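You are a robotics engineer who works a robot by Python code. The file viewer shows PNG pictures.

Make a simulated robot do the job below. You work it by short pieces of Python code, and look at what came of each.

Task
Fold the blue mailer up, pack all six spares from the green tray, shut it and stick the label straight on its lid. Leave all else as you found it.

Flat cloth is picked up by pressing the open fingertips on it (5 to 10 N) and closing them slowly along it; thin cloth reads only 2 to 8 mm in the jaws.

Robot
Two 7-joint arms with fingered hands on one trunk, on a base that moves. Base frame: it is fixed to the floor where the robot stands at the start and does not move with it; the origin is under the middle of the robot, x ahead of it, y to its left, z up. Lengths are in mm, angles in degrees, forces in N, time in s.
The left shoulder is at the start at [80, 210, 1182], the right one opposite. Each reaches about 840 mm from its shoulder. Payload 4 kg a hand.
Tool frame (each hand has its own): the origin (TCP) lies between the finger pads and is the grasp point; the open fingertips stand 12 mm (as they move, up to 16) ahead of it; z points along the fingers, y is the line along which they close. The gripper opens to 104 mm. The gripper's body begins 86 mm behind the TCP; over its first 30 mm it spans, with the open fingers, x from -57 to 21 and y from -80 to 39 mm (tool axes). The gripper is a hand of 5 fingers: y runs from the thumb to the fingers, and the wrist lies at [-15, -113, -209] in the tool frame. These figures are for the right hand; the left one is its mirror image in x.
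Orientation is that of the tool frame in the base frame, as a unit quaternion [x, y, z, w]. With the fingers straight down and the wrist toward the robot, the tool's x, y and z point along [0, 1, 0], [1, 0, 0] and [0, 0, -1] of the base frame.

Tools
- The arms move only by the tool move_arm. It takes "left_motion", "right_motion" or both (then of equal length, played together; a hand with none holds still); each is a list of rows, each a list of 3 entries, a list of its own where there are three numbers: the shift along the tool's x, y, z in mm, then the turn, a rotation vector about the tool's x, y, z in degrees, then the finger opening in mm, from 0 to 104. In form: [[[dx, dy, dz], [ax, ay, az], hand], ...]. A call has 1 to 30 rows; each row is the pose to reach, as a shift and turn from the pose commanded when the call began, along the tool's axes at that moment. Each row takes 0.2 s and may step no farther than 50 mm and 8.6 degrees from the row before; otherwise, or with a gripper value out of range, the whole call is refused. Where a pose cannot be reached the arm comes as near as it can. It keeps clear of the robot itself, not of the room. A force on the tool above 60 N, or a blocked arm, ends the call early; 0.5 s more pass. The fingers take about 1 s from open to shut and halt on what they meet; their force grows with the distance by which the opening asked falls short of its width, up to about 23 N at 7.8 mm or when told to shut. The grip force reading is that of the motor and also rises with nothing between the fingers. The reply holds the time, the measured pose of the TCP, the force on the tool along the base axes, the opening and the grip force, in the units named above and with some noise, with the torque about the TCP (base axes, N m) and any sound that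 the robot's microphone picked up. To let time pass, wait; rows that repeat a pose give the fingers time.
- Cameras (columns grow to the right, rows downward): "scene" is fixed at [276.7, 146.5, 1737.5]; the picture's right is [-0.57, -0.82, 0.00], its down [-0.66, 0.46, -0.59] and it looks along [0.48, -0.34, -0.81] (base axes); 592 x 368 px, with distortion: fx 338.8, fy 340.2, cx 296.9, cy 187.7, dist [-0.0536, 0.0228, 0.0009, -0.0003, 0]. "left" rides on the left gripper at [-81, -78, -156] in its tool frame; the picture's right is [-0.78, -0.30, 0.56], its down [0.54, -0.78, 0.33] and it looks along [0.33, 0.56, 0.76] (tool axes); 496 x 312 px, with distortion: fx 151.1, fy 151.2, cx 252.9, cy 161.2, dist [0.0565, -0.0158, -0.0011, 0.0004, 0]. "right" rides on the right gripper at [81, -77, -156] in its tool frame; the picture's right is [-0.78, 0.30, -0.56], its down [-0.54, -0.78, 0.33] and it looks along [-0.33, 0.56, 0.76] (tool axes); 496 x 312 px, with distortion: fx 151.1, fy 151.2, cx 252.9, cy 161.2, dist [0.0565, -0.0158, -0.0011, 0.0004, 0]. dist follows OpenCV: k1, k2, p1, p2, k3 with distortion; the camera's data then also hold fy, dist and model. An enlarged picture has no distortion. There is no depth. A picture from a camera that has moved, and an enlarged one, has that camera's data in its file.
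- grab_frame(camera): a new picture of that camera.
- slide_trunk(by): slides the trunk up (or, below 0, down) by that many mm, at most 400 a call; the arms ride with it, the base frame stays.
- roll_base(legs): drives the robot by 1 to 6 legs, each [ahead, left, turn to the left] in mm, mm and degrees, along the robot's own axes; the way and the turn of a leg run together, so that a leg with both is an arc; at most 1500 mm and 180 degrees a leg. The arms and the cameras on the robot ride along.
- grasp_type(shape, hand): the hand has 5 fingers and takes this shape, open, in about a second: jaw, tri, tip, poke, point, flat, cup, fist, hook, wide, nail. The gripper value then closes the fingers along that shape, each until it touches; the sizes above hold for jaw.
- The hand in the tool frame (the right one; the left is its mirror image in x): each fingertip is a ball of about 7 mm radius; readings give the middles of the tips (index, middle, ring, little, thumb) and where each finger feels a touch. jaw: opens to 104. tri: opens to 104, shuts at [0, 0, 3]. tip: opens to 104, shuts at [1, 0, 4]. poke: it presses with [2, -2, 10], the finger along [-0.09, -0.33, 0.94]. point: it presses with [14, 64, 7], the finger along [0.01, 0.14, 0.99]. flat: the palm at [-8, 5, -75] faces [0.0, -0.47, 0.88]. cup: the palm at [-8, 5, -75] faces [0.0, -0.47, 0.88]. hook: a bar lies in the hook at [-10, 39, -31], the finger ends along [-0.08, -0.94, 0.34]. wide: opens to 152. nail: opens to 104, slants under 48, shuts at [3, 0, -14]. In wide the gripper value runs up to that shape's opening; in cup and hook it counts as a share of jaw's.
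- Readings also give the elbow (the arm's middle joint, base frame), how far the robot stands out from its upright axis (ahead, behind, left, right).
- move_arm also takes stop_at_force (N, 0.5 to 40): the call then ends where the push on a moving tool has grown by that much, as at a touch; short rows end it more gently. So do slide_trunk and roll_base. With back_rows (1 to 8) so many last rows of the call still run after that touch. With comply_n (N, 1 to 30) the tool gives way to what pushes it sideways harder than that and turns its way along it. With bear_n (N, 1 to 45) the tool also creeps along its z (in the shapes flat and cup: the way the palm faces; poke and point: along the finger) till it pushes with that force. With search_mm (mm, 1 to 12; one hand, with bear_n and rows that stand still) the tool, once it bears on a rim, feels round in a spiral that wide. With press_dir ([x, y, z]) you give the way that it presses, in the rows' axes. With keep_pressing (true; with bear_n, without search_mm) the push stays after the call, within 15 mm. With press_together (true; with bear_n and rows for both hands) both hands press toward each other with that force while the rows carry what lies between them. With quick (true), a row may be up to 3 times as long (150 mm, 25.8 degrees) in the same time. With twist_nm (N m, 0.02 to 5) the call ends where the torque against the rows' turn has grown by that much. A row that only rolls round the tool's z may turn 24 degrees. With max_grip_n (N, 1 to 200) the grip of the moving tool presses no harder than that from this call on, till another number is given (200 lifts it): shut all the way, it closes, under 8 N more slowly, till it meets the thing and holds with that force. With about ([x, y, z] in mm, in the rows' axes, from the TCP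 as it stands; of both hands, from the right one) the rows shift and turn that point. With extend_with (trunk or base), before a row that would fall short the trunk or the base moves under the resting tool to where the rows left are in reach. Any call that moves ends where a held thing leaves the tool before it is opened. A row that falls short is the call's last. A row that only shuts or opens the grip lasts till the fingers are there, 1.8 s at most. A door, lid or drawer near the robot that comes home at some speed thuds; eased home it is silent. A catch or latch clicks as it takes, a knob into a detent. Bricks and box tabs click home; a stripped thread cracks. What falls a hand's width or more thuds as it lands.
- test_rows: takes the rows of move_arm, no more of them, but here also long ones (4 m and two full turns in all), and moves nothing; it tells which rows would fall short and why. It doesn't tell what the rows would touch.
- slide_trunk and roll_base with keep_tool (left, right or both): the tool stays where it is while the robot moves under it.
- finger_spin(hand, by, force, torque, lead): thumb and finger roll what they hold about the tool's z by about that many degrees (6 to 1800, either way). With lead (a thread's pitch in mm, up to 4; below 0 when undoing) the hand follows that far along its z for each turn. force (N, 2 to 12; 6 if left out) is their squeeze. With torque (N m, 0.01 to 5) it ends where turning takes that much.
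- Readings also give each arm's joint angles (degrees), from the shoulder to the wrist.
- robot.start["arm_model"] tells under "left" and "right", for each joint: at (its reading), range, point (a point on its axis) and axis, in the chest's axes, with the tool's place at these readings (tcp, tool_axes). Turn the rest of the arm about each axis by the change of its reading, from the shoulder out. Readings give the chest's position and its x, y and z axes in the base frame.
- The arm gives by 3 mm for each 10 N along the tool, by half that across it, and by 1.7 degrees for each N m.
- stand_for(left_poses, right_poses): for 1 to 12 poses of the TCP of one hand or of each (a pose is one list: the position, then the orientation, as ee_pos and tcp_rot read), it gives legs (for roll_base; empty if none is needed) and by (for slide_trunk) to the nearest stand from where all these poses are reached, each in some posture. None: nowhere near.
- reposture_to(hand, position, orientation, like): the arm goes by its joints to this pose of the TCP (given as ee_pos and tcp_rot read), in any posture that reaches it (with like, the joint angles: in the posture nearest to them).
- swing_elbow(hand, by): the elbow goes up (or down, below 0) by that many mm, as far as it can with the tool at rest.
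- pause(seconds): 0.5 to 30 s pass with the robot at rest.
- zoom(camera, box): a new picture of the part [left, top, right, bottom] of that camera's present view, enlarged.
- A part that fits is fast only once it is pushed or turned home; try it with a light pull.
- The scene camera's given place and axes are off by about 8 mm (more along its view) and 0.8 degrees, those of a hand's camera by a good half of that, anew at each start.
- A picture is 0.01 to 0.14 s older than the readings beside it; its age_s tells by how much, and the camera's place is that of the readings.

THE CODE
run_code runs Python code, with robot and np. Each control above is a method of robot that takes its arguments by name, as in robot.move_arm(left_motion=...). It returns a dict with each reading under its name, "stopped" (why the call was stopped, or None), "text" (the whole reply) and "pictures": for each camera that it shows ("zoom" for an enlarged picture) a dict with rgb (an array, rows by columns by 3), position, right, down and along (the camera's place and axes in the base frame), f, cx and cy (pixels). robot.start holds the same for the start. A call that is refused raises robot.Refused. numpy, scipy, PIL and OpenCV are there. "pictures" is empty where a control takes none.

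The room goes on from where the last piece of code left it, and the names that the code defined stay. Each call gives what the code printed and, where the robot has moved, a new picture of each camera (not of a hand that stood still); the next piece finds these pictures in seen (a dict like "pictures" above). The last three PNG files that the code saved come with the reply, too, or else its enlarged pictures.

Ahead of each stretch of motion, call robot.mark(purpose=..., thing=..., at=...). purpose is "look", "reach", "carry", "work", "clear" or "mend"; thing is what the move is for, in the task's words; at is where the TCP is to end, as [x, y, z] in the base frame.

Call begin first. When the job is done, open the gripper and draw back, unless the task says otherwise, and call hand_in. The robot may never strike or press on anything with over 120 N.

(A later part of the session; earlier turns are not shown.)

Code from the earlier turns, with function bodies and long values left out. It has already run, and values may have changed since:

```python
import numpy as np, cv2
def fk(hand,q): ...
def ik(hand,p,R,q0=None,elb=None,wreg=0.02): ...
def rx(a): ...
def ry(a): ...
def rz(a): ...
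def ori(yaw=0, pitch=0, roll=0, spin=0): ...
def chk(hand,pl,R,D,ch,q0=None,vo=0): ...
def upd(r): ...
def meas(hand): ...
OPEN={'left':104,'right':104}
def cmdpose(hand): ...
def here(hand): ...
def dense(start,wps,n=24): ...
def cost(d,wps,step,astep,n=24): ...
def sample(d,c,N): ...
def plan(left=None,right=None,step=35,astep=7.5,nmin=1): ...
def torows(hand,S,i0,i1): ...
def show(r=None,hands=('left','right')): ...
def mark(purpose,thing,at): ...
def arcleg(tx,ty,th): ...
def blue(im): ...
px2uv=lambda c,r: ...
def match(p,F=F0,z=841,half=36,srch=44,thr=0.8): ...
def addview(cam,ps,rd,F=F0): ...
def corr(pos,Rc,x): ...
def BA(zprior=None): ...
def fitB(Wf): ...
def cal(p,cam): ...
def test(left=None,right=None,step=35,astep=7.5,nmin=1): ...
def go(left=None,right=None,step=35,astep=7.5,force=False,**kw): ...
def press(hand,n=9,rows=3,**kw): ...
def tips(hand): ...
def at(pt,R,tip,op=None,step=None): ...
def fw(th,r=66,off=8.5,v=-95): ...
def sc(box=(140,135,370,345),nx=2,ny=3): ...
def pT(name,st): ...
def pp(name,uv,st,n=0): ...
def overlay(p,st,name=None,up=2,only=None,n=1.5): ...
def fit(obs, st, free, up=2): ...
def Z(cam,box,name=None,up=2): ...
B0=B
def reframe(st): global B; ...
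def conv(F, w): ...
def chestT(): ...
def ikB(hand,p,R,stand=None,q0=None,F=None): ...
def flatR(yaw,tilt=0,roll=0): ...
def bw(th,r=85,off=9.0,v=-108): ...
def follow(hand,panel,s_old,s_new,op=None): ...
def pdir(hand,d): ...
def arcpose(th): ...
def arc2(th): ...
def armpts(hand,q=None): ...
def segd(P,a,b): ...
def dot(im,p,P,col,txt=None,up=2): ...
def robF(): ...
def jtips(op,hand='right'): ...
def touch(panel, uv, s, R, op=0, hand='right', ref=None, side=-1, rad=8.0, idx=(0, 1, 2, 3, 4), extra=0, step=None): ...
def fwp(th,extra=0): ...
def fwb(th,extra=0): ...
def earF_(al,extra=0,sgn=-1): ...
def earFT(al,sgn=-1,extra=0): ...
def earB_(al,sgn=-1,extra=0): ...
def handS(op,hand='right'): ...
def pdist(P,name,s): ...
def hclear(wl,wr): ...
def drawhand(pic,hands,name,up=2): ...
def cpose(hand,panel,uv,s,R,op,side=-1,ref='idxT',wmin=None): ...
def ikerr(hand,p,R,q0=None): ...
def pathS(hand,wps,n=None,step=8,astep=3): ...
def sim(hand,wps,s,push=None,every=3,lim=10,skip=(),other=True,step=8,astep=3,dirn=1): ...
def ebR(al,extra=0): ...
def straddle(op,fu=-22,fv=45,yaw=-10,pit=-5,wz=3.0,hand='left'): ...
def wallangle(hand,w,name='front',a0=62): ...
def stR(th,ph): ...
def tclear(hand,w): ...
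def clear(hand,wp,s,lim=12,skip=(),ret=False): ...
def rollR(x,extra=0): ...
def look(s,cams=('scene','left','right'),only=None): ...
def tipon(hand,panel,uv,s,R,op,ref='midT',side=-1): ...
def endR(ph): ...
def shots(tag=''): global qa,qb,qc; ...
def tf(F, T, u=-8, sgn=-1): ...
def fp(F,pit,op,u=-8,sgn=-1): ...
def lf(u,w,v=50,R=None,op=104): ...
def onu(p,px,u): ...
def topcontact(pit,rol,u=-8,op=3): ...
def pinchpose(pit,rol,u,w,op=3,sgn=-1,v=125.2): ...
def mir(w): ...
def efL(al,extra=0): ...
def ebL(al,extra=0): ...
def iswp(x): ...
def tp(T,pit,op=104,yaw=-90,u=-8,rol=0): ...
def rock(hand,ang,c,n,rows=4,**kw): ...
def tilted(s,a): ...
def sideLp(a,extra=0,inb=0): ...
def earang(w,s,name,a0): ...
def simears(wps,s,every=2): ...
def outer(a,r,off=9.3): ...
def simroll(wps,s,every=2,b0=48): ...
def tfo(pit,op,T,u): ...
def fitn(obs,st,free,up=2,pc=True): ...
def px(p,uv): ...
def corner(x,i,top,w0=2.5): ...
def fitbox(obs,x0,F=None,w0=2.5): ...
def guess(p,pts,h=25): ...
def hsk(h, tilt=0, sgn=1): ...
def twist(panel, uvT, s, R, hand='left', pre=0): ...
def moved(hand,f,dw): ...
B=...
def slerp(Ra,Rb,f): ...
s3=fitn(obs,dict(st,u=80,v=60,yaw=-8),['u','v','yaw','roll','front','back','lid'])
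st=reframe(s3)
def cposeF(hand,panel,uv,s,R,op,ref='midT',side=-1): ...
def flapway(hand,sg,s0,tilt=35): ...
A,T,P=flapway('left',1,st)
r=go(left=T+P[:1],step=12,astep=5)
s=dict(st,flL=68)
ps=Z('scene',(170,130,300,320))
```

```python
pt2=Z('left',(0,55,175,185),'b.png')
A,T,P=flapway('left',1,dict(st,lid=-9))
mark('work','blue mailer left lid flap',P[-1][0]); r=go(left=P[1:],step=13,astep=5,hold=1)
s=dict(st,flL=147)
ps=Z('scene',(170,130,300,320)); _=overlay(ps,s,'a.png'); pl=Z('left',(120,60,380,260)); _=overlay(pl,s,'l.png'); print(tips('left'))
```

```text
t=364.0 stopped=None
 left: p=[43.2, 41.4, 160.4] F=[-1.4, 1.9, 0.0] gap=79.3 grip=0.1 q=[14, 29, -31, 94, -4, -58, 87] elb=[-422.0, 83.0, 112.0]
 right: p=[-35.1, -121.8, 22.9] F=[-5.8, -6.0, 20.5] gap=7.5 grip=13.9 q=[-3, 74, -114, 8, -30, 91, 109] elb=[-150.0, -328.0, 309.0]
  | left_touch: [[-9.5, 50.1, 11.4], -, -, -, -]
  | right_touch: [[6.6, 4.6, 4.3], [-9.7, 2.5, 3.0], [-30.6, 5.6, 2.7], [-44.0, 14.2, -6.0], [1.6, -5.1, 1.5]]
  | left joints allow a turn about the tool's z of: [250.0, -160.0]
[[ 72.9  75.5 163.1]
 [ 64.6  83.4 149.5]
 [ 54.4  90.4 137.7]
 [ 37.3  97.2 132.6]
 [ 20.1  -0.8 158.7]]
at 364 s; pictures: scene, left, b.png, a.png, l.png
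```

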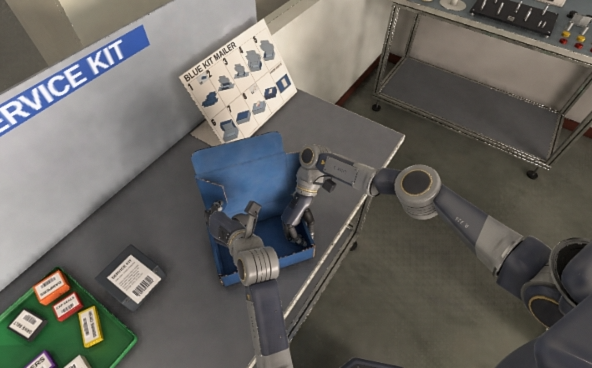

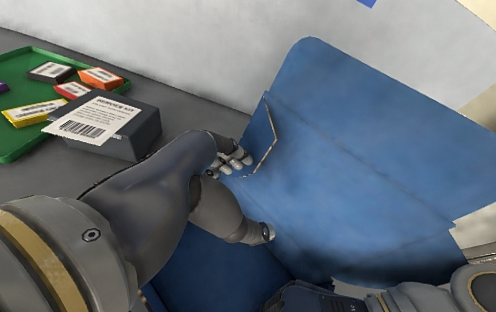

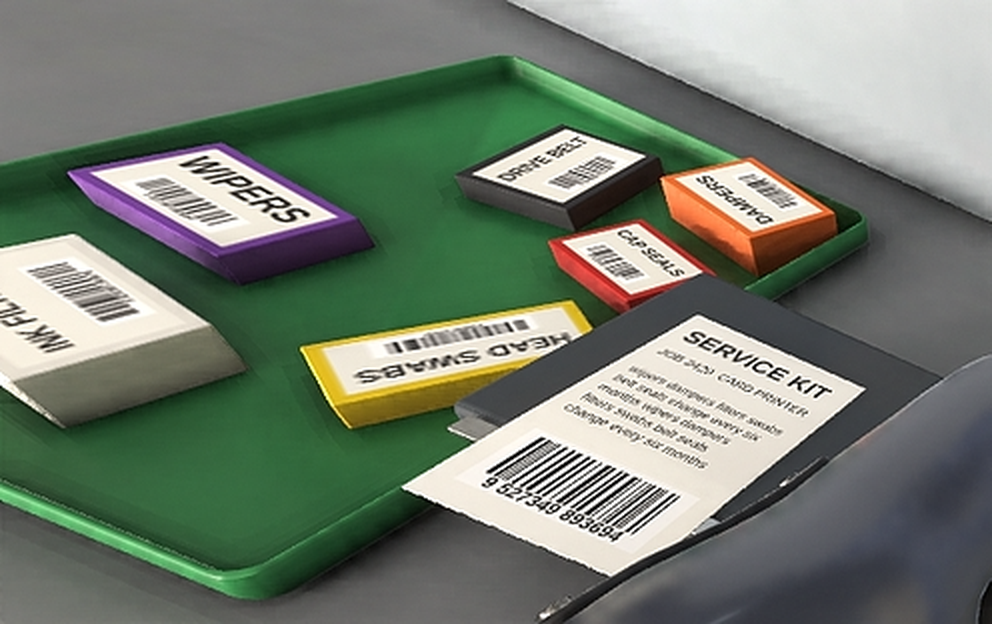

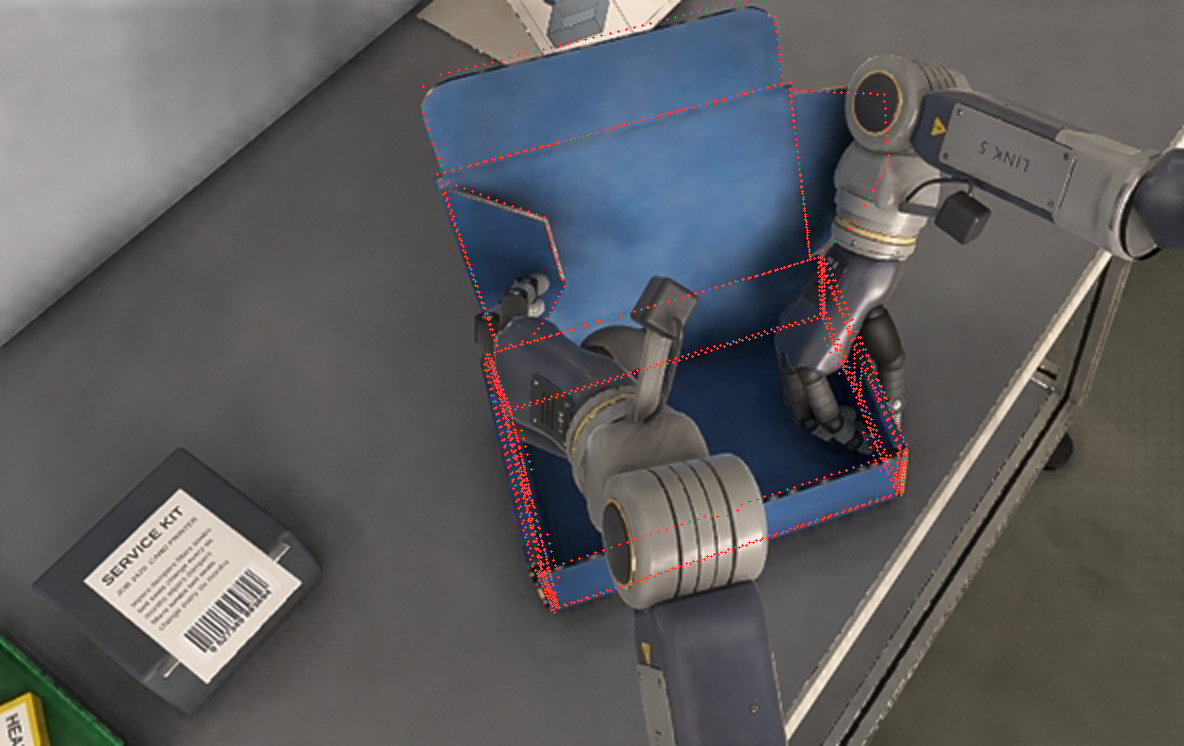

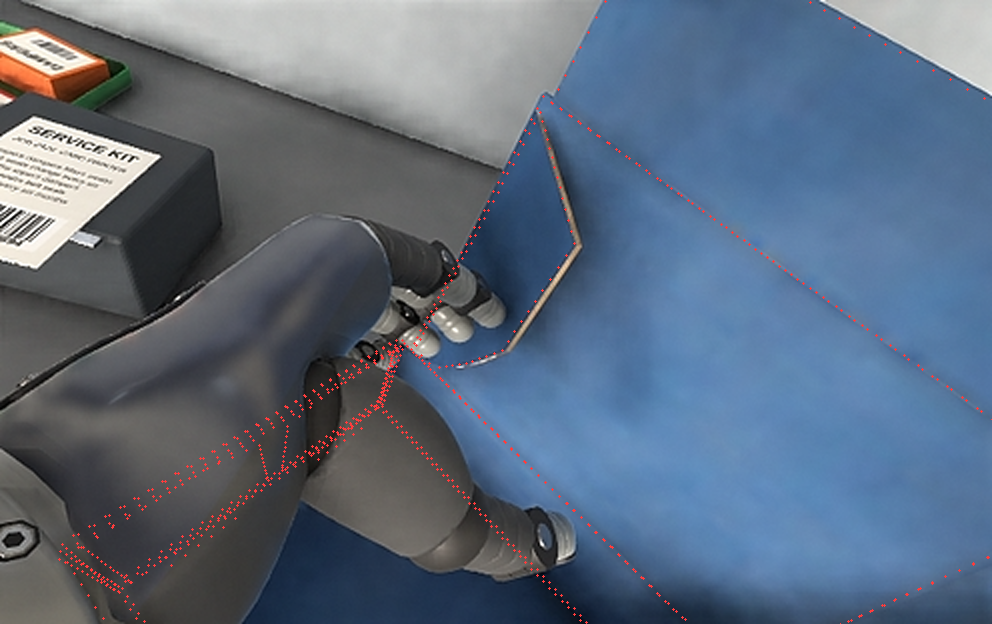

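```python
H=lambda h:hsk(h,35)
s0=dict(st,lid=-9,flL=82)
rel=[cposeF('left','flL',(a,v),dict(s0,flL=ph),H(h),80)+(12,) for ph,h,a,v in [(128,-27,226,165),(105,-22,228,166),(82,-18,232,172)]]
up=[(rel[-1][0]+[-22,8,14],slerp(H(-18),ori(0,58),0.12),84),(np.array([20,60,240.]),slerp(H(-18),ori(0,58),0.6),96),(np.array([85,24,283.]),ori(0,58),104)]
pre=tipon('left','lid',(305,15),s0,ori(0,38),98,ref='thbT',side=1); pre=(pre[0]+[-8,0,0],pre[1],98)
TT=[twist('tuck',(305,15),dict(s0,tuck=ph),ori(0,pit),pre=1)[0] for ph,pit in [(0,33),(22,48),(45,62),(68,74)]]
PP=[cposeF('left','tuck',(u_,26),dict(s0,tuck=ph),ori(0,pit),op) for ph,pit,op,u_ in [(86,72,46,345),(102,64,60,358),(116,58,66,363)]]
for w in rel+up+[pre]+TT+PP: print(w[0].round(0),w[2],end='; ')
print()
s_=sim('left',rel+up+[pre]+TT+PP,dict(s0,tuck=0),push=('tuck','tuck'),every=3,lim=7)
print(test(left=rel+up+[pre]+TT+PP,step=20,astep=7))
```

```text
[ 38.  56. 166.] 80; [ 39.  73. 169.] 80; [ 41.  90. 173.] 80; [ 19.  98. 187.] 84; [ 20.  60. 240.] 96; [ 85.  24. 283.] 104; [147.  15. 260.] 98; [145.  15. 248.] 66.0; [135.  15. 252.] 58.0; [124.  15. 252.] 46.0; [115.  15. 245.] 27.0; [ 85.  15. 221.] 46; [ 62.  15. 210.] 60; [ 51.  15. 198.] 66; 
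0 [40, 51, 164] 80 0 {'flL': (5.3, 'mid1', [240.0, 183.0])} 
3 [40, 81, 171] 80 0 {'flL': (-8.7, 'idx2', [248.0, 168.0])} 
6 [26, 95, 183] 83 0 {'flL': (2.8, 'idxT', [259.0, 182.0])} 
9 [19, 93, 195] 86 0 {'flL': (0.6, 'idxT', [276.0, 183.0])} 
12 [19, 84, 207] 88 0 {'flL': (3.0, 'midT', [281.0, 183.0])} 
15 [20, 75, 219] 91 0 {} 
18 [20, 66, 231] 94 0 {} 
21 [25, 57, 243] 97 0 {} 
24 [42, 48, 255] 99 0 {} 
27 [60, 38, 267] 101 0 {} 
30 [78, 28, 279] 103 0 {} 
33 [99, 22, 278] 103 0 {} 
36 [121, 19, 270] 101 0 {} 
39 [143, 16, 261] 98 0 {} 
42 [143, 15, 248] 65 10 {'lid': (-0.0, 'thbT', [305.0, 15.0]), 'tuck': (-0.1, 'idx0', [385.0, 6.0])} 
45 [137, 15, 251] 60 22 {'lid': (-0.0, 'thbT', [305.0, 15.0]), 'tuck': (-0.2, 'idx0', [385.0, 6.0])} 
48 [131, 15, 252] 54 35 {'lid': (-0.2, 'thbT', [305.0, 15.0]), 'tuck': (0.1, 'idx0', [385.0, 6.0])} 
51 [124, 15, 252] 46 48 {'lid': (-0.0, 'thbT', [305.0, 15.0]), 'tuck': (0.1, 'idx0', [385.0, 6.0])} 
54 [117, 15, 246] 32 64 {'lid': (-0.4, 'thbT', [305.0, 15.0]), 'tuck': (0.2, 'lit0', [385.0, 60.0])} 
57 [102, 15, 235] 35 76 {'tuck': (0.3, 'idx0', [385.0, 7.0])} 
60 [83, 15, 220] 47 88 {'tuck': (-0.2, 'midT', [346.0, 26.0])} 
63 [62, 15, 210] 60 102 {'tuck': (0.1, 'midT', [358.0, 26.0])} 
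65 [51, 15, 198] 66 116 {'tuck': (0.2, 'midT', [363.0, 26.0])} 
(True, '31 rows: every row is in reach')
at 364 s; pictures: scene
```

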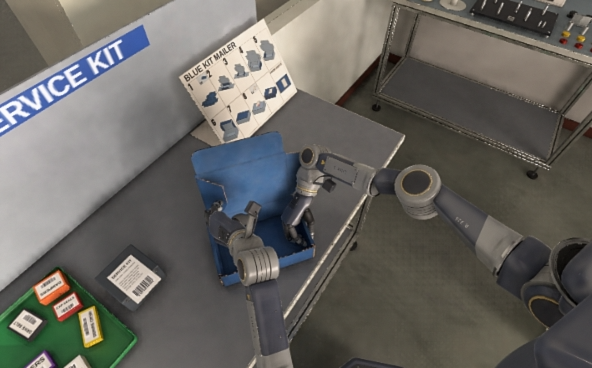

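```python
up=[(rel[-1][0]+[-32,10,10],slerp(H(-18),ori(0,58),0.1),84),(np.array([10,62,240.]),slerp(H(-18),ori(0,58),0.6),96),(np.array([82,24,283.]),ori(0,56),104)]
TT=[twist('tuck',(305,15),dict(s0,tuck=ph),ori(0,pit),pre=1)[0] for ph,pit in [(0,33),(22,47),(44,59),(64,68)]]
mark('reach','blue mailer tuck flap',pre[0]); r=go(left=rel+up+[pre],step=30,astep=7.5,quiet=True)
mark('work','blue mailer tuck flap',TT[-1][0]); r=go(left=TT,step=12,astep=5)
s=dict(s0,tuck=60)
ps=Z('scene',(170,130,300,320)); _=overlay(ps,s,'a.png'); o=look(s,('left',)); print(tips('left'))
```

```text
t=370.9 stopped=stopped in row 9 (left hand): the held thing left the tool; the commanded pose is now the measured one
 left: p=[117.5, 16.3, 250.5] F=[0.7, 0.9, 7.4] gap=35.1 grip=12.1 q=[0, 31, -17, 78, -51, -4, 58] elb=[-400.0, 51.0, 114.0]
 right: p=[-33.0, -120.3, 21.7] F=[-4.2, -2.7, 6.0] gap=7.6 grip=14.4 q=[-2, 74, -114, 9, -31, 90, 109] elb=[-150.0, -330.0, 310.0]
  | left_touch: [[-9.0, 31.8, -38.4], -, -, [45.8, 32.2, -36.8], [-0.7, -8.5, 5.1]]
  | right_touch: [[7.1, 6.0, 4.2], [-10.3, 3.3, 2.4], [-30.3, 6.7, 4.5], [-44.6, 16.5, -6.2], [1.8, -5.2, 2.3]]
  | left joints allow a turn about the tool's z of: [310.0, 0.0]
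  | stopped in row 9 (left hand): the held thing left the tool; the commanded pose is now the measured one
[[128.4  10.3 270.7]
 [128.4  26.8 271.8]
 [125.3  43.3 270.5]
 [120.2  59.2 293.3]
 [112.3  14.9 237.4]]
at 372 s; pictures: scene, left, a.png, l.png
```

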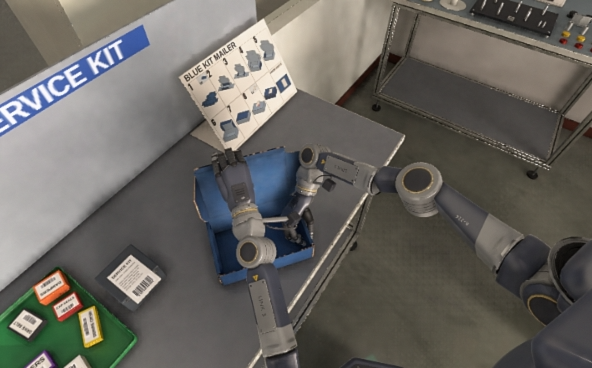

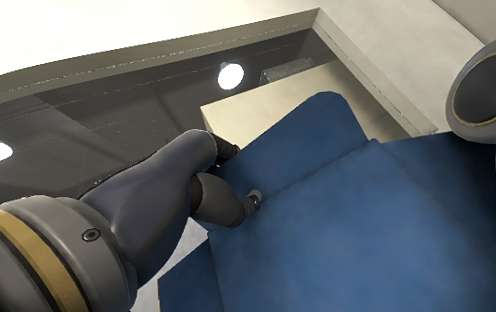

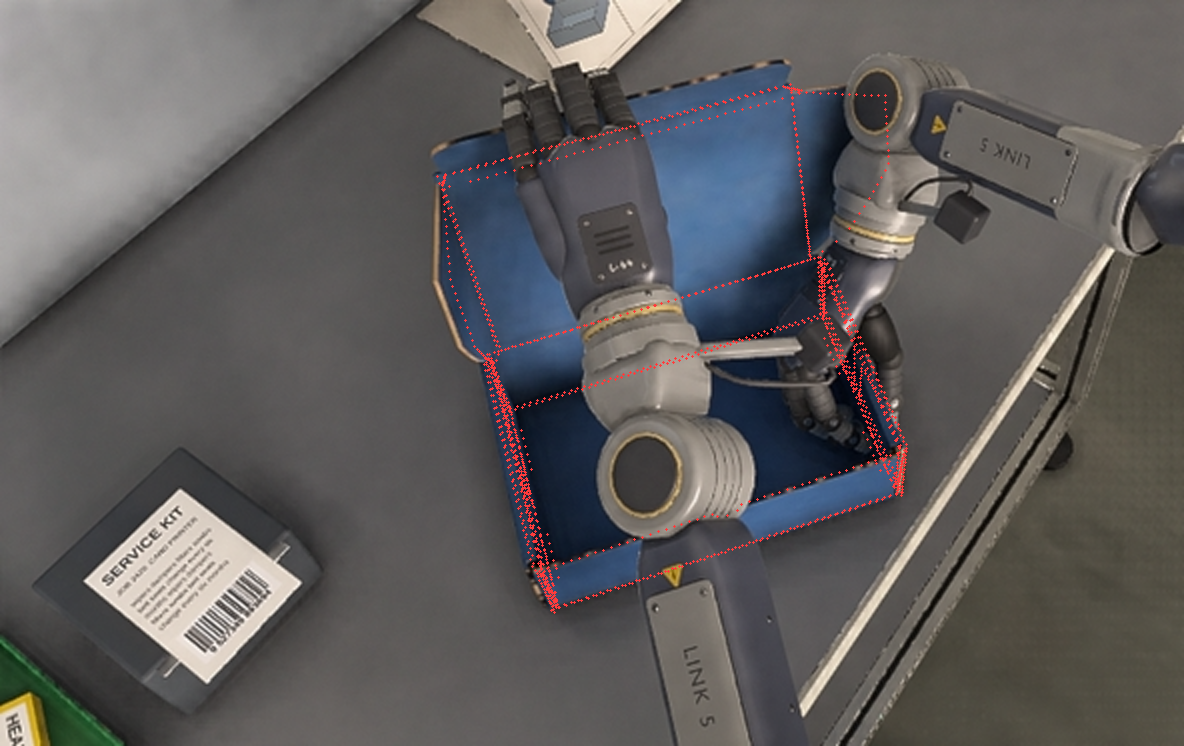

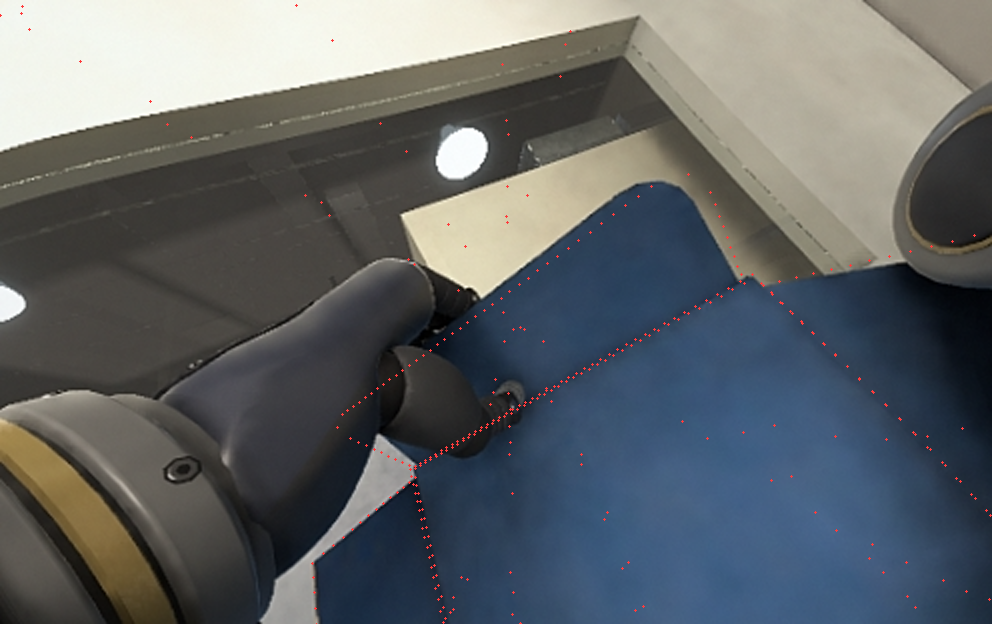

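```python
pl=o['left']
obs=[(ps,(434,281),'flL',(286,183),0),(ps,(453,337),'flL',(226.5,183),0),(ps,(439,180),'lid',(316,117),0),(ps,(790,86),'lid',(316,-117),0),(ps,(556,612),'base',(-81.3,127),-1.5),(ps,(902,495),'base',(-81.3,-128),-1.5),(ps,(484,357),'back',(156.4,125),0),(ps,(778,62),'tuck',(384,-100),0),(ps,(440,146),'tuck',(384,100),0),
(pl,(314,564),'flL',(286,183),0),(pl,(752,277),'lid',(316,-117),0),(pl,(647,182),'tuck',(385,-96),1.5),(pl,(417,478),'flL',(309.5,117),1.5)]
s3=fitn(obs,s,['u','v','yaw','lid','flL','tuck'])
st.update(lid=s3['lid'],flL=s3['flL'],tuck=s3['tuck'])
OPEN['left']=35
s0=dict(st,lid=-8)
PP=[cposeF('left','tuck',(u_,26),dict(s0,tuck=ph),ori(0,pit),op) for ph,pit,op,u_ in [(70,66,44,332),(88,64,54,347),(103,61,62,358),(116,58,66,363)]]
for w in PP: print(w[0].round(0),w[2],end='; ')
print()
s_=sim('left',PP,dict(s0),push=('tuck','tuck'),every=1,lim=7)
print(test(left=PP,step=12,astep=5))
```

```text
{'u': 0.2, 'v': -0.8, 'yaw': 0.2, 'lid': -9.5, 'flL': 75.4, 'tuck': 42.9} off [[1.1, -1.5, 0.4], [-1.1, 1.5, 1.5]] res [0.6 9.2 3.  2.5 1.1 0.3 2.  0.5 6.2 0.5 1.5 3.6 1.8]
[104.  15. 235.] 44; [ 74.  15. 220.] 54; [ 56.  15. 209.] 62; [ 48.  15. 198.] 66; 
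0 [112, 16, 244] 39 63 {'lid': (3.7, 'thbT', [298.0, 16.0]), 'tuck': (-0.2, 'idx0', [385.0, 7.0])} 
1 [106, 15, 238] 42 67 {'tuck': (-0.2, 'idx0', [385.0, 7.0])} 
2 [100, 15, 233] 45 71 {'tuck': (-0.2, 'idx0', [385.0, 6.0])} 
3 [93, 15, 230] 48 74 {'tuck': (-0.1, 'idx0', [385.0, 7.0])} 
4 [86, 15, 226] 50 76 {'tuck': (-0.2, 'idx0', [385.0, 7.0])} 
5 [79, 15, 222] 52 82 {'tuck': (-0.0, 'midT', [344.0, 26.0])} 
6 [72, 15, 218] 55 91 {'tuck': (0.0, 'midT', [348.0, 26.0])} 
7 [65, 15, 214] 58 97 {'tuck': (-0.1, 'midT', [352.0, 26.0])} 
8 [58, 15, 210] 61 102 {'tuck': (-0.2, 'midT', [357.0, 26.0])} 
9 [53, 15, 204] 64 109 {'tuck': (-0.2, 'midT', [360.0, 26.0])} 
10 [48, 15, 198] 66 116 {'tuck': (-0.2, 'midT', [363.0, 26.0])} 
(True, '8 rows: every row is in reach')
at 372 s; pictures: scene
```

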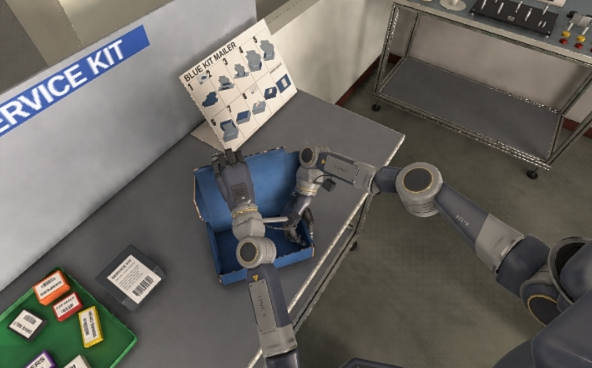

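```python
PP[0]=(np.array([102,15,233.]),ori(0,65),44)
mark('work','blue mailer tuck flap',PP[-1][0]); r=go(left=PP,step=12,astep=5)
s=dict(st,tuck=114,lid=-8)
ps=Z('scene',(170,130,300,320)); _=overlay(ps,s,'a.png'); o=look(s,('left',)); print(tips('left'))
```

```text
t=373.9 stopped=None
 left: p=[44.4, 14.8, 206.6] F=[0.9, 0.8, 13.5] gap=72.1 grip=0.1 q=[28, 23, -50, 94, -26, -17, 42] elb=[-461.0, 95.0, 102.0]
 right: p=[-32.7, -120.2, 22.1] F=[-1.3, -2.0, 4.8] gap=6.3 grip=13.8 q=[-3, 74, -114, 8, -30, 91, 109] elb=[-148.0, -331.0, 311.0]
  | left_touch: [[-5.3, 43.8, 3.5], [11.4, 43.9, 4.3], [27.2, 42.9, 0.7], -, -]
  | right_touch: [[6.8, 5.4, 5.0], [-10.0, 2.7, 4.2], [-30.5, 4.9, 3.6], [-44.7, 15.4, -4.8], [1.6, -4.8, 2.2]]
  | left joints allow a turn about the tool's z of: [100.0, -280.0]
[[ 71.8   9.  246. ]
 [ 72.1  25.3 246.8]
 [ 68.4  41.9 248.5]
 [ 56.9  57.9 263.7]
 [ 25.6  14.9 169.9]]
at 375 s; pictures: scene, left, a.png, l.png
```

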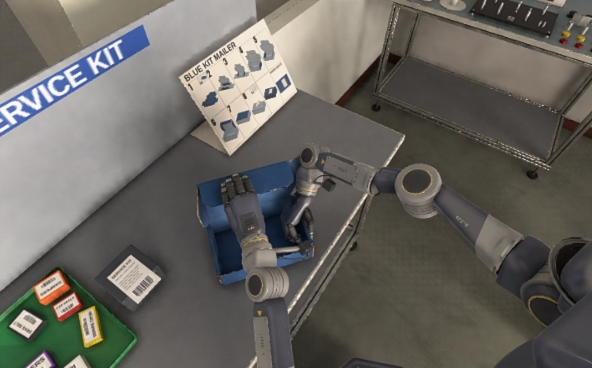

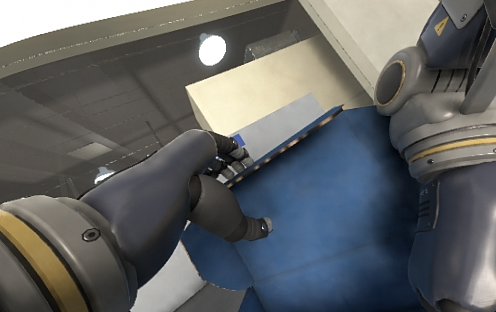

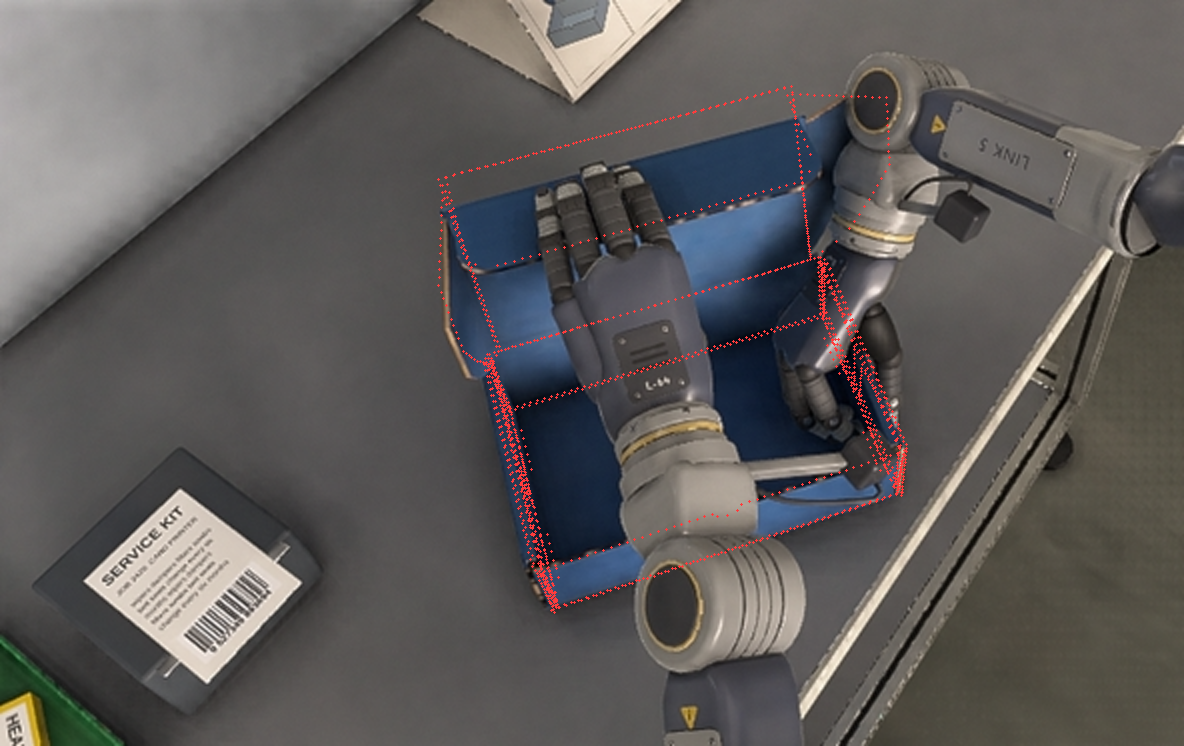

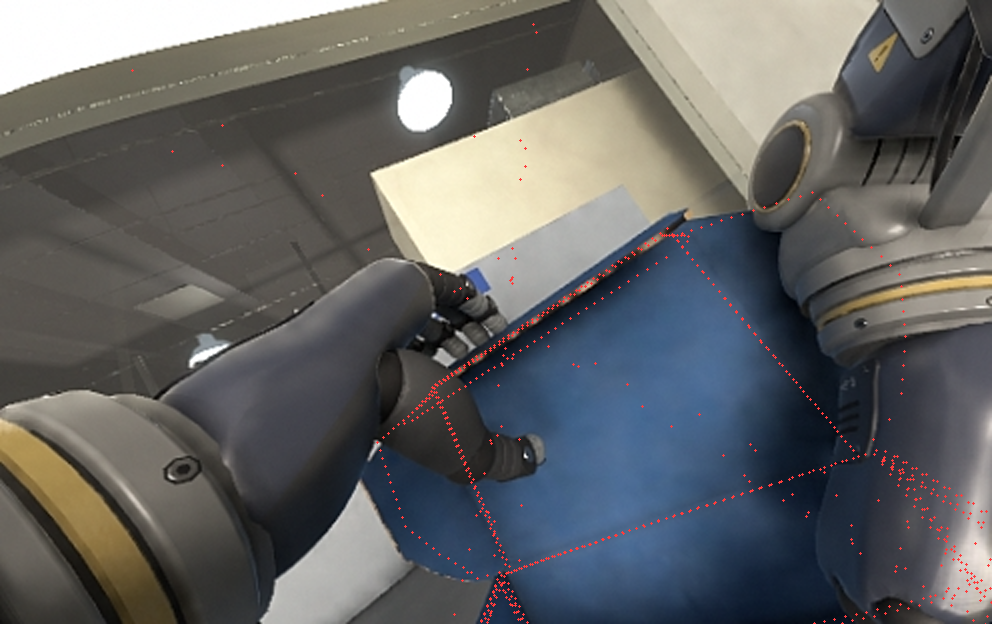

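```python
def fu(F,pit,op,v=26,hand='left'):
    R=ori(0,pit); return (np.array([F[0],v,F[1]])-R@jtips(op,hand)[1],R,op)
w=[fu((75,250),56,68),fu((82,266),52,68)]
mark('work','blue mailer tuck flap',w[-1][0]); r=go(left=w,step=9,astep=5,hold=1)
s=dict(st,tuck=58,lid=-8)
ps=Z('scene',(170,130,300,320)); _=overlay(ps,s,'a.png'); pl=Z('left',(150,60,400,260)); _=overlay(pl,s,'l.png'); print(tips('left'))
```

```text
t=376.8 stopped=None
 left: p=[57.2, 14.4, 229.6] F=[-0.1, 0.3, 0.1] gap=68.7 grip=0.1 q=[30, 37, -58, 97, -9, -35, 39] elb=[-422.0, 144.0, 137.0]
 right: p=[-33.5, -119.3, 22.7] F=[-2.8, -0.7, 7.4] gap=6.8 grip=14.2 q=[-2, 75, -114, 9, -30, 90, 109] elb=[-146.0, -330.0, 308.0]
  | left_touch: [-, -, -, [46.7, 27.6, -40.6], -]
  | right_touch: [[7.5, 5.9, 5.0], [-9.8, 2.7, 4.5], [-30.0, 4.7, 4.1], -, [2.7, -4.6, 2.1]]
  | left joints allow a turn about the tool's z of: [60.0, -220.0]
[[ 86.6   8.4 258. ]
 [ 86.   24.8 258.2]
 [ 83.1  41.1 261.3]
 [ 75.5  57.6 273.2]
 [ 32.8  14.3 195.1]]
at 377 s; pictures: scene, left, a.png, l.png
```

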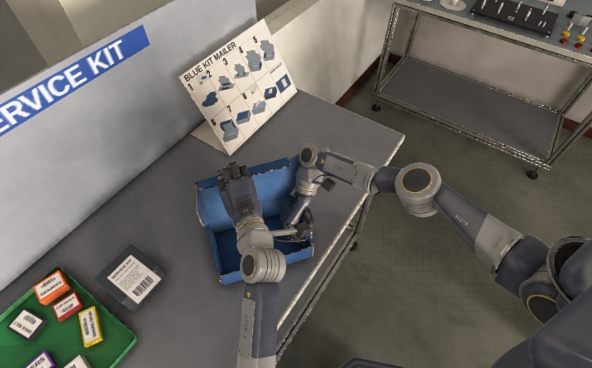

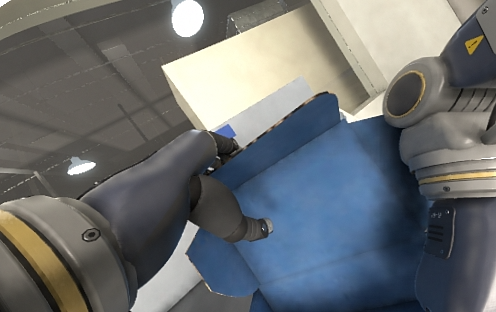

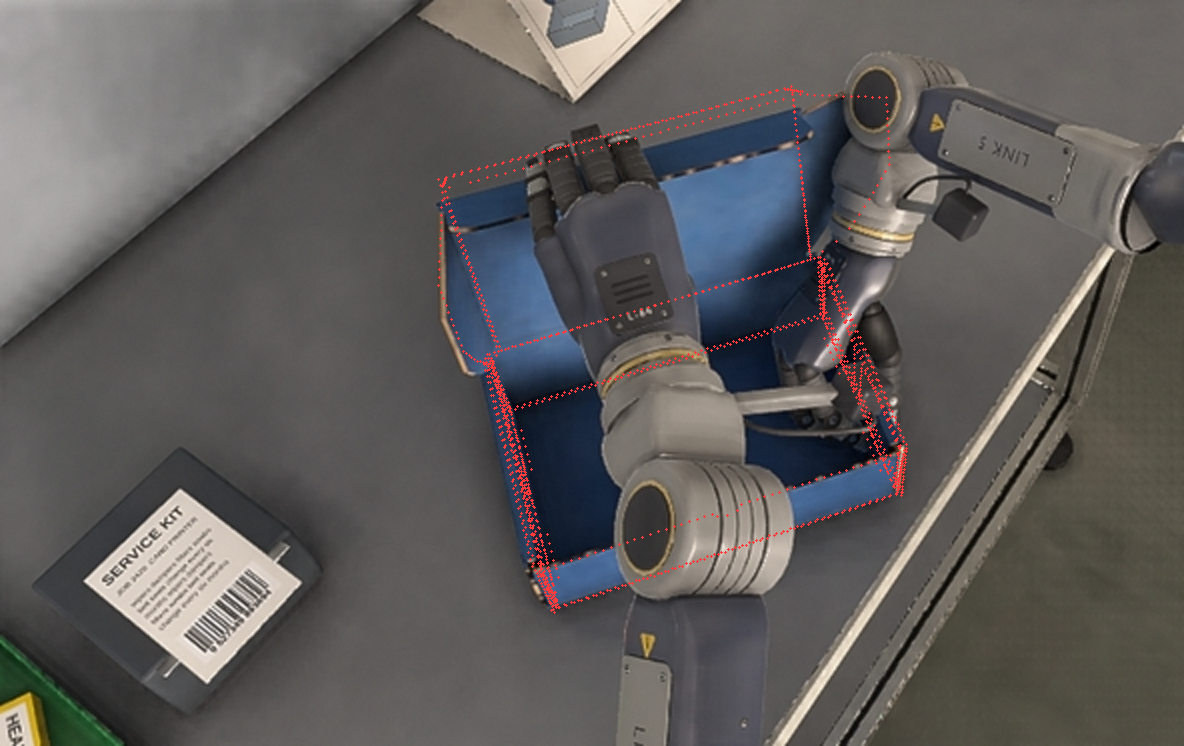

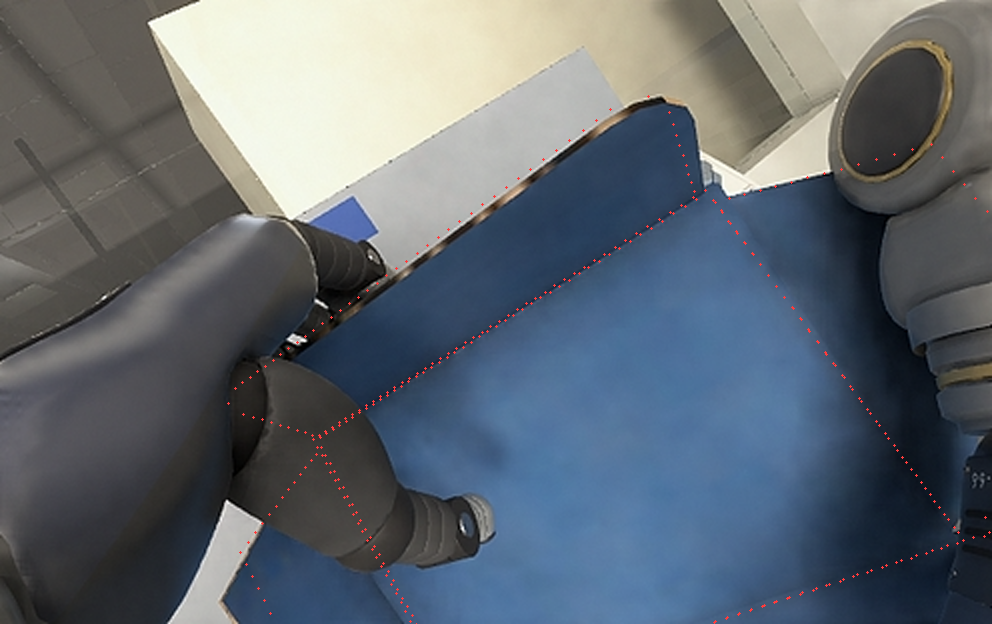

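```python
obs=[(ps,(443,320),'flL',(286,183),0),(ps,(466,372),'flL',(226.5,183),0),(ps,(439,204),'lid',(316,117),0),(ps,(800,109),'lid',(316,-117),0),(ps,(556,610),'base',(-81.3,127),-1.5),(ps,(900,495),'base',(-81.3,-128),-1.5),(ps,(484,357),'back',(156.4,125),0),(ps,(798,139),'tuck',(385,-96),0),(ps,(462,230),'tuck',(385,96),0),
(pl,(222,603),'flL',(286,183),0),(pl,(720,184),'lid',(316,-117),0),(pl,(645,100),'tuck',(385,-96),0)]
s3=fitn(obs,s,['u','v','yaw','lid','flL','tuck'])
st.update(lid=s3['lid'],flL=s3['flL'],tuck=s3['tuck'])
C=pp('lid',(316,0),st); print('crease',C,'edge',pp('tuck',(385,0),st))
th=st['back']+st['lid']-90
def onflap(ph,r,pit,op=68,push=0,C=C,th=th):
    ps_=np.radians(ph+th); d=np.array([-np.sin(ps_),np.cos(ps_)]); n=np.array([np.cos(ps_),np.sin(ps_)])
    return fu(C[[0,2]]+d*r+n*(8.8-push),pit,op)
w=[onflap(st['tuck']+3,46,44,push=-2),onflap(70,49,46),onflap(88,51,48,push=1),onflap(104,52,50,push=3),onflap(117,52,52,push=4)]
for x in w: print((x[0]+x[1]@jtips(68,'left')[1]).round(0),end=' ')
print(); s_=sim('left',w,dict(st),push=('tuck','tuck'),every=1,lim=7)
print(test(left=w,step=10,astep=5))
```

```text
{'u': -1.0, 'v': 0.1, 'yaw': 0.2, 'lid': 0.6, 'flL': 76.5, 'tuck': 58.4} off [[-0.2, -1.7, -1.3], [0.2, 1.7, 1.4]] res [0.2 1.5 0.2 1.2 3.1 0.1 1.9 0.9 8.7 0.2 1.4 1.7]
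crease [ 96.82155552   0.         235.6833831 ] edge [ 40.43855754   0.         275.45721291]
[ 64.  26. 269.] [ 55.  26. 263.] [ 47.  26. 248.] [ 45.  26. 232.] [ 47.  26. 219.] 
0 [51, 15, 233] 68 58 {'tuck': (2.9, 'midT', [344.0, 26.0])} 
1 [44, 15, 237] 68 58 {'tuck': (1.8, 'midT', [350.0, 26.0])} 
2 [38, 15, 240] 68 58 {'tuck': (0.7, 'midT', [356.0, 26.0])} 
3 [31, 15, 244] 68 59 {'tuck': (-0.0, 'midT', [362.0, 26.0])} 
4 [26, 15, 238] 68 68 {'tuck': (0.1, 'midT', [364.0, 26.0])} 
5 [22, 15, 232] 68 75 {'tuck': (-0.2, 'midT', [365.0, 26.0])} 
6 [19, 15, 226] 68 84 {'tuck': (0.1, 'midT', [366.0, 26.0])} 
7 [16, 15, 219] 68 91 {'tuck': (0.1, 'midT', [367.0, 26.0])} 
8 [16, 15, 211] 68 99 {'tuck': (0.0, 'midT', [367.0, 26.0])} 
9 [15, 15, 204] 68 107 {'tuck': (0.1, 'midT', [367.0, 26.0])} 
10 [17, 15, 197] 68 114 {'tuck': (0.3, 'midT', [367.0, 26.0])} 
11 [19, 15, 190] 68 121 {'tuck': (-0.0, 'midT', [367.0, 26.0])} 
(True, '9 rows: every row is in reach')
at 377 s; pictures: scene
```

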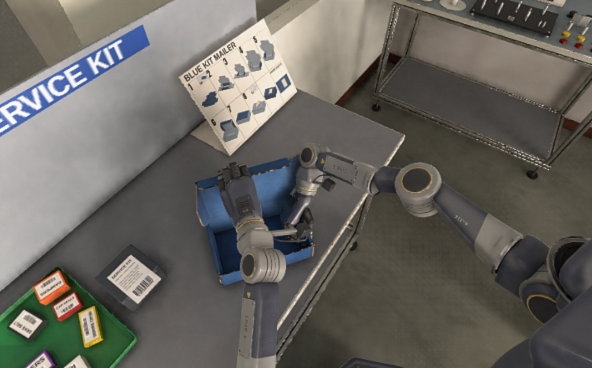

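```python
st['tuck']=55
w=[fu((76,283),50,66),fu((28,298),46,56),(np.array([-48,35,185.]),ori(-28,24),26),(np.array([-22,55,70.]),ori(-56,3),0),(np.array([-15,55,17.]),ori(-60,0),0,20)]
s_=sim('left',w,dict(st),every=3,lim=12)
print(test(left=w,step=32,astep=7))
```

```text
0 [54, 15, 237] 67  {'tuck': (3.0, 'lit1', [385.0, 59.0])} 
3 [43, 15, 257] 65  {} 
6 [22, 15, 266] 60  {'tuck': (5.4, 'midT', [385.0, 26.0])} 
9 [0, 15, 275] 56  {} 
12 [-11, 20, 254] 49  {} 
15 [-22, 24, 234] 42  {} 
18 [-33, 29, 213] 35  {} 
21 [-44, 33, 193] 29  {} 
24 [-45, 37, 171] 23  {} 
27 [-40, 41, 148] 18  {} 
30 [-35, 45, 125] 13  {} 
33 [-29, 49, 103] 7  {} 
36 [-24, 53, 80] 2  {} 
39 [-18, 55, 37] 0  {} 
40 [-15, 55, 17] 0  {'base': (2.7, 'idxT', [-17.0, 46.0]), 'table': (5.7, 'idxT')} 
(True, '16 rows: every row is in reach')
at 377 s; pictures: scene
```

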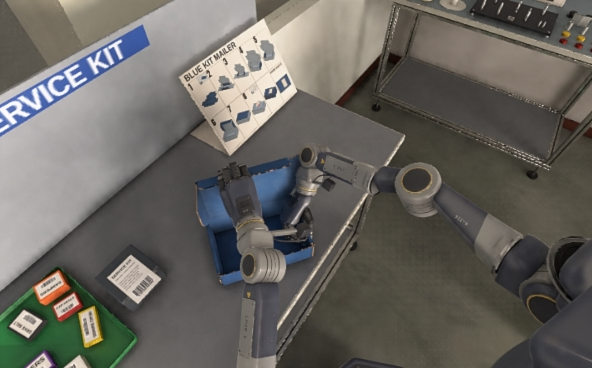

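```python
w=[fu((77,286),50,66),fu((28,303),46,56),(np.array([-48,35,188.]),ori(-28,24),28),(np.array([-22,55,70.]),ori(-56,3),8),(np.array([-15,55,16.]),ori(-60,0),8,20)]
mark('reach','blue mailer floor',w[-1][0]); r=go(left=w,step=32,astep=7,quiet=True)
mark('work','blue mailer floor',w[-1][0]); r=press('left',20,rows=3,press_dir=pdir('left',[0,0,-1])); show(r,('right',))
ps=Z('scene',(170,130,300,320)); _=overlay(ps,dict(st,flR=-15),'a.png'); pl=Z('left',(150,0,420,200)); _=overlay(pl,dict(st,flR=-15),'l.png'); print(tips('left'))
```

```text
t=381.4 stopped=None
 left: p=[-16.2, 52.4, 15.0] F=[-2.4, 2.5, 19.4] gap=9.0 grip=0.1 q=[30, 62, -74, 54, 91, -65, -62] elb=[-358.0, 210.0, 239.0]
  | left_mean force: [-0.67, 1.88, 12.95]
  | left_still pressing with: 20
  | left_touch: [[-10.0, 12.1, 11.8], -, -, -, [-3.7, -16.2, 11.7]]
  | right_mean force: [0.7, -0.84, 4.13]
  | right_touch: [[6.1, 5.9, 4.4], [-10.9, 3.4, 3.0], [-30.0, 4.4, 4.5], [-45.0, 13.4, -4.7], [1.3, -5.4, 2.6]]
  | left joints allow a turn about the tool's z of: [40.0, -180.0]
t=381.4 stopped=None
 right: p=[-33.6, -119.4, 22.6] F=[2.3, 0.3, 3.2] gap=6.5 grip=13.9 q=[-3, 74, -114, 8, -30, 91, 109] elb=[-147.0, -328.0, 310.0]
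  | left_mean force: [-0.67, 1.88, 12.95]
  | left_still pressing with: 20
  | left_touch: [[-10.0, 12.1, 11.8], -, -, -, [-3.7, -16.2, 11.7]]
  | right_mean force: [0.7, -0.84, 4.13]
  | right_touch: [[6.1, 5.9, 4.4], [-10.9, 3.4, 3.0], [-30.0, 4.4, 4.5], [-45.0, 13.4, -4.7], [1.3, -5.4, 2.6]]
  | left joints allow a turn about the tool's z of: [40.0, -180.0]
[[-16.1  39.5  11.4]
 [ -0.9  48.8  10.8]
 [ 13.5  56.1  15. ]
 [ 28.2  62.   27.5]
 [-22.7  62.   11.8]]
at 381 s; pictures: scene, left, a.png, l.png
```

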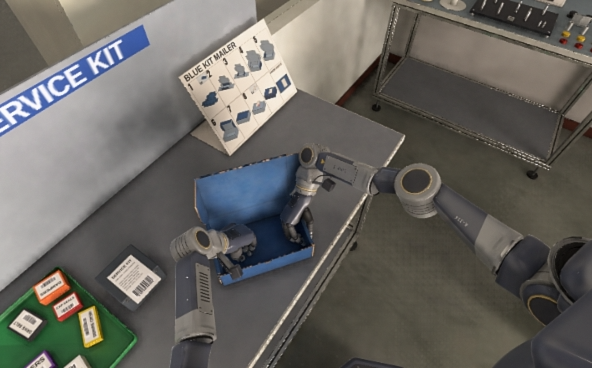

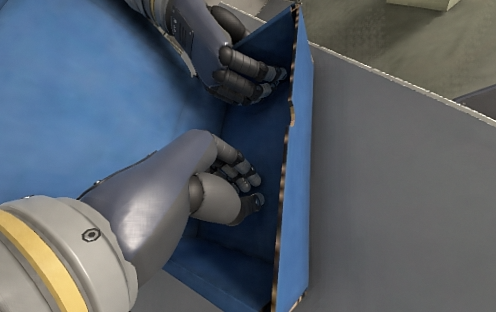

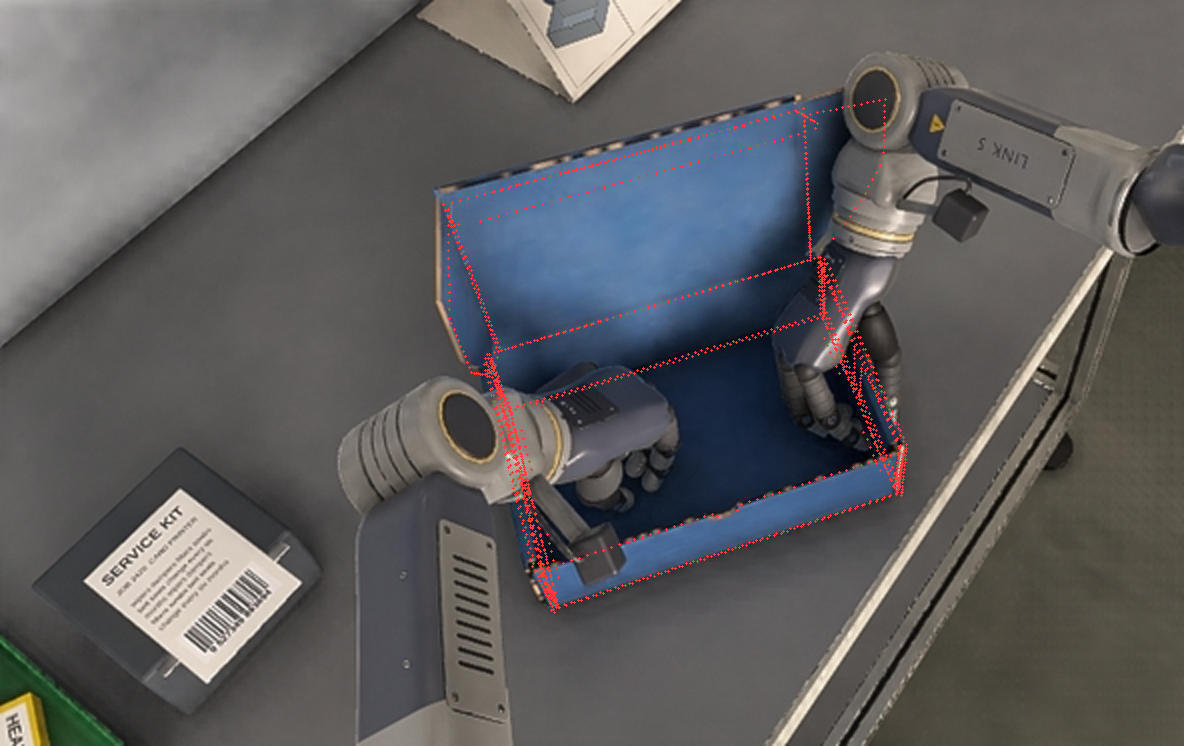

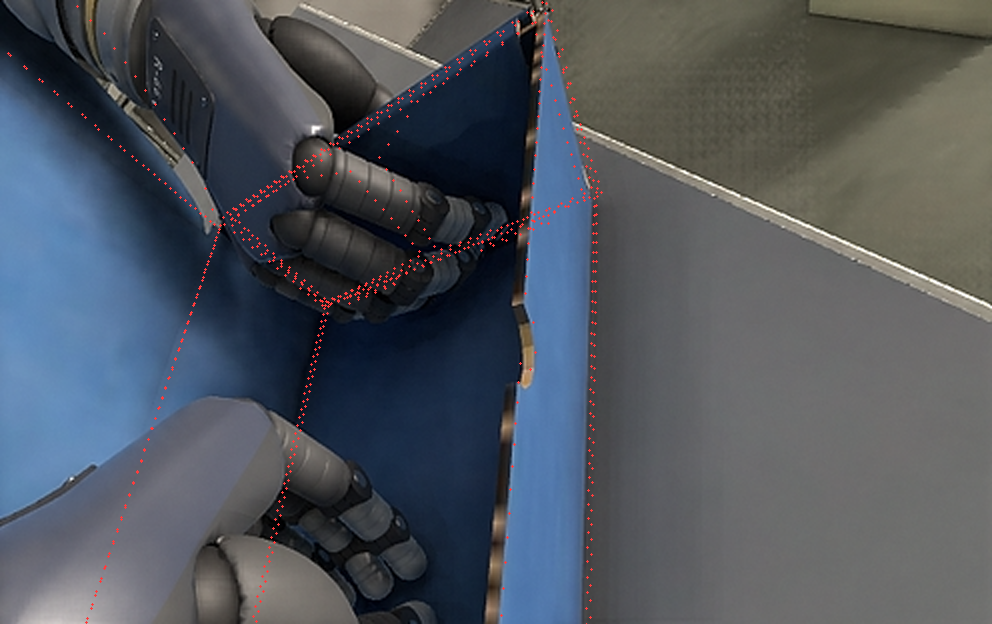

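```python
st.update(lid=-4,tuck=49,flR=-12,flL=74)
MX=lambda w:(w[0]*[1,-1,1],np.diag([1,-1,1.])@w[1]@np.diag([-1,1,1.]))+tuple(w[2:])
p0,R0_,_=here('right')
wl=[(np.array([-36,122,36.]),ori(-90,0,-26),36,8),(np.array([-38,128,72.]),ori(-90,2,-15),52),(np.array([-22,160,118.]),ori(-80,14,-6),72),(np.array([30,230,160.]),slerp(ori(-80,14,-6),hsk(-62,35),0.45),92),(np.array([105,232,178.]),slerp(ori(-80,14,-6),hsk(-62,35),0.88),104)]
w=[MX(x) for x in wl]
s_=sim('right',w,dict(st),every=4,lim=12)
print(test(right=w,step=32,astep=7.5))
mark('reach','blue mailer right lid flap',w[-1][0]); r=go(right=w,step=32,astep=7.5,max_grip_n=200)
ps=Z('scene',(170,130,300,320)); _=overlay(ps,st,'a.png'); pr=Z('right',(0,60,300,312)); _=overlay(pr,st,'r.png')
```

```text
0 [-35, -120, 25] 8  {'base': (0.8, 'rngT', [-13.0, -105.0]), 'efR': (-1.8, 'thbT', [-100.0, -173.0]), 'ebR': (2.4, 'pa30', [151.0, -163.0]), 'sideR': (-5.3, 'thbT', [-34.0, -150.0]), 'spR': (-0.7, 'pa30', [48.0, -210.0]), 'inR': (-0.7, 'pa30', [48.0, -210.0]), 'flR': (-13.9, 'cufT', [286.0, -183.0]), 'table': (3.8, 'rngT')} 
4 [-36, -123, 42] 39  {'ebR': (11.0, 'lit0', [150.0, -177.0]), 'spR': (7.7, 'lit0', [34.0, -210.0]), 'inR': (7.7, 'lit0', [34.0, -210.0])} 
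8 [-38, -128, 73] 52  {} 
12 [-29, -146, 98] 63  {} 
16 [-20, -163, 120] 73  {} 
20 [-7, -180, 130] 78  {} 
24 [5, -197, 140] 82  {} 
28 [18, -213, 150] 87  {} 
32 [30, -230, 160] 92  {} 
36 [49, -230, 164] 95  {} 
40 [67, -231, 169] 98  {} 
44 [86, -231, 173] 101  {} 
48 [105, -232, 178] 104  {} 
(True, '19 rows: every row is in reach')
t=386.5 stopped=None
 left: p=[-15.8, 52.3, 15.5] F=[-4.3, 2.2, 19.4] gap=7.4 grip=0.0 q=[30, 63, -74, 53, 91, -65, -62] elb=[-355.0, 211.0, 237.0]
 right: p=[107.7, -233.7, 177.2] F=[0.2, 0.7, 1.2] gap=101.3 grip=0.0 q=[54, 90, -111, 93, 15, -24, 144] elb=[-215.0, -600.0, 391.0]
  | left_still pressing with: 20
  | left_touch: [[-9.5, 11.3, 11.8], -, -, -, [-3.4, -14.9, 11.9]]
  | right joints allow a turn about the tool's z of: [20.0, -360.0]
at 386 s; pictures: scene, right, a.png, r.png
```

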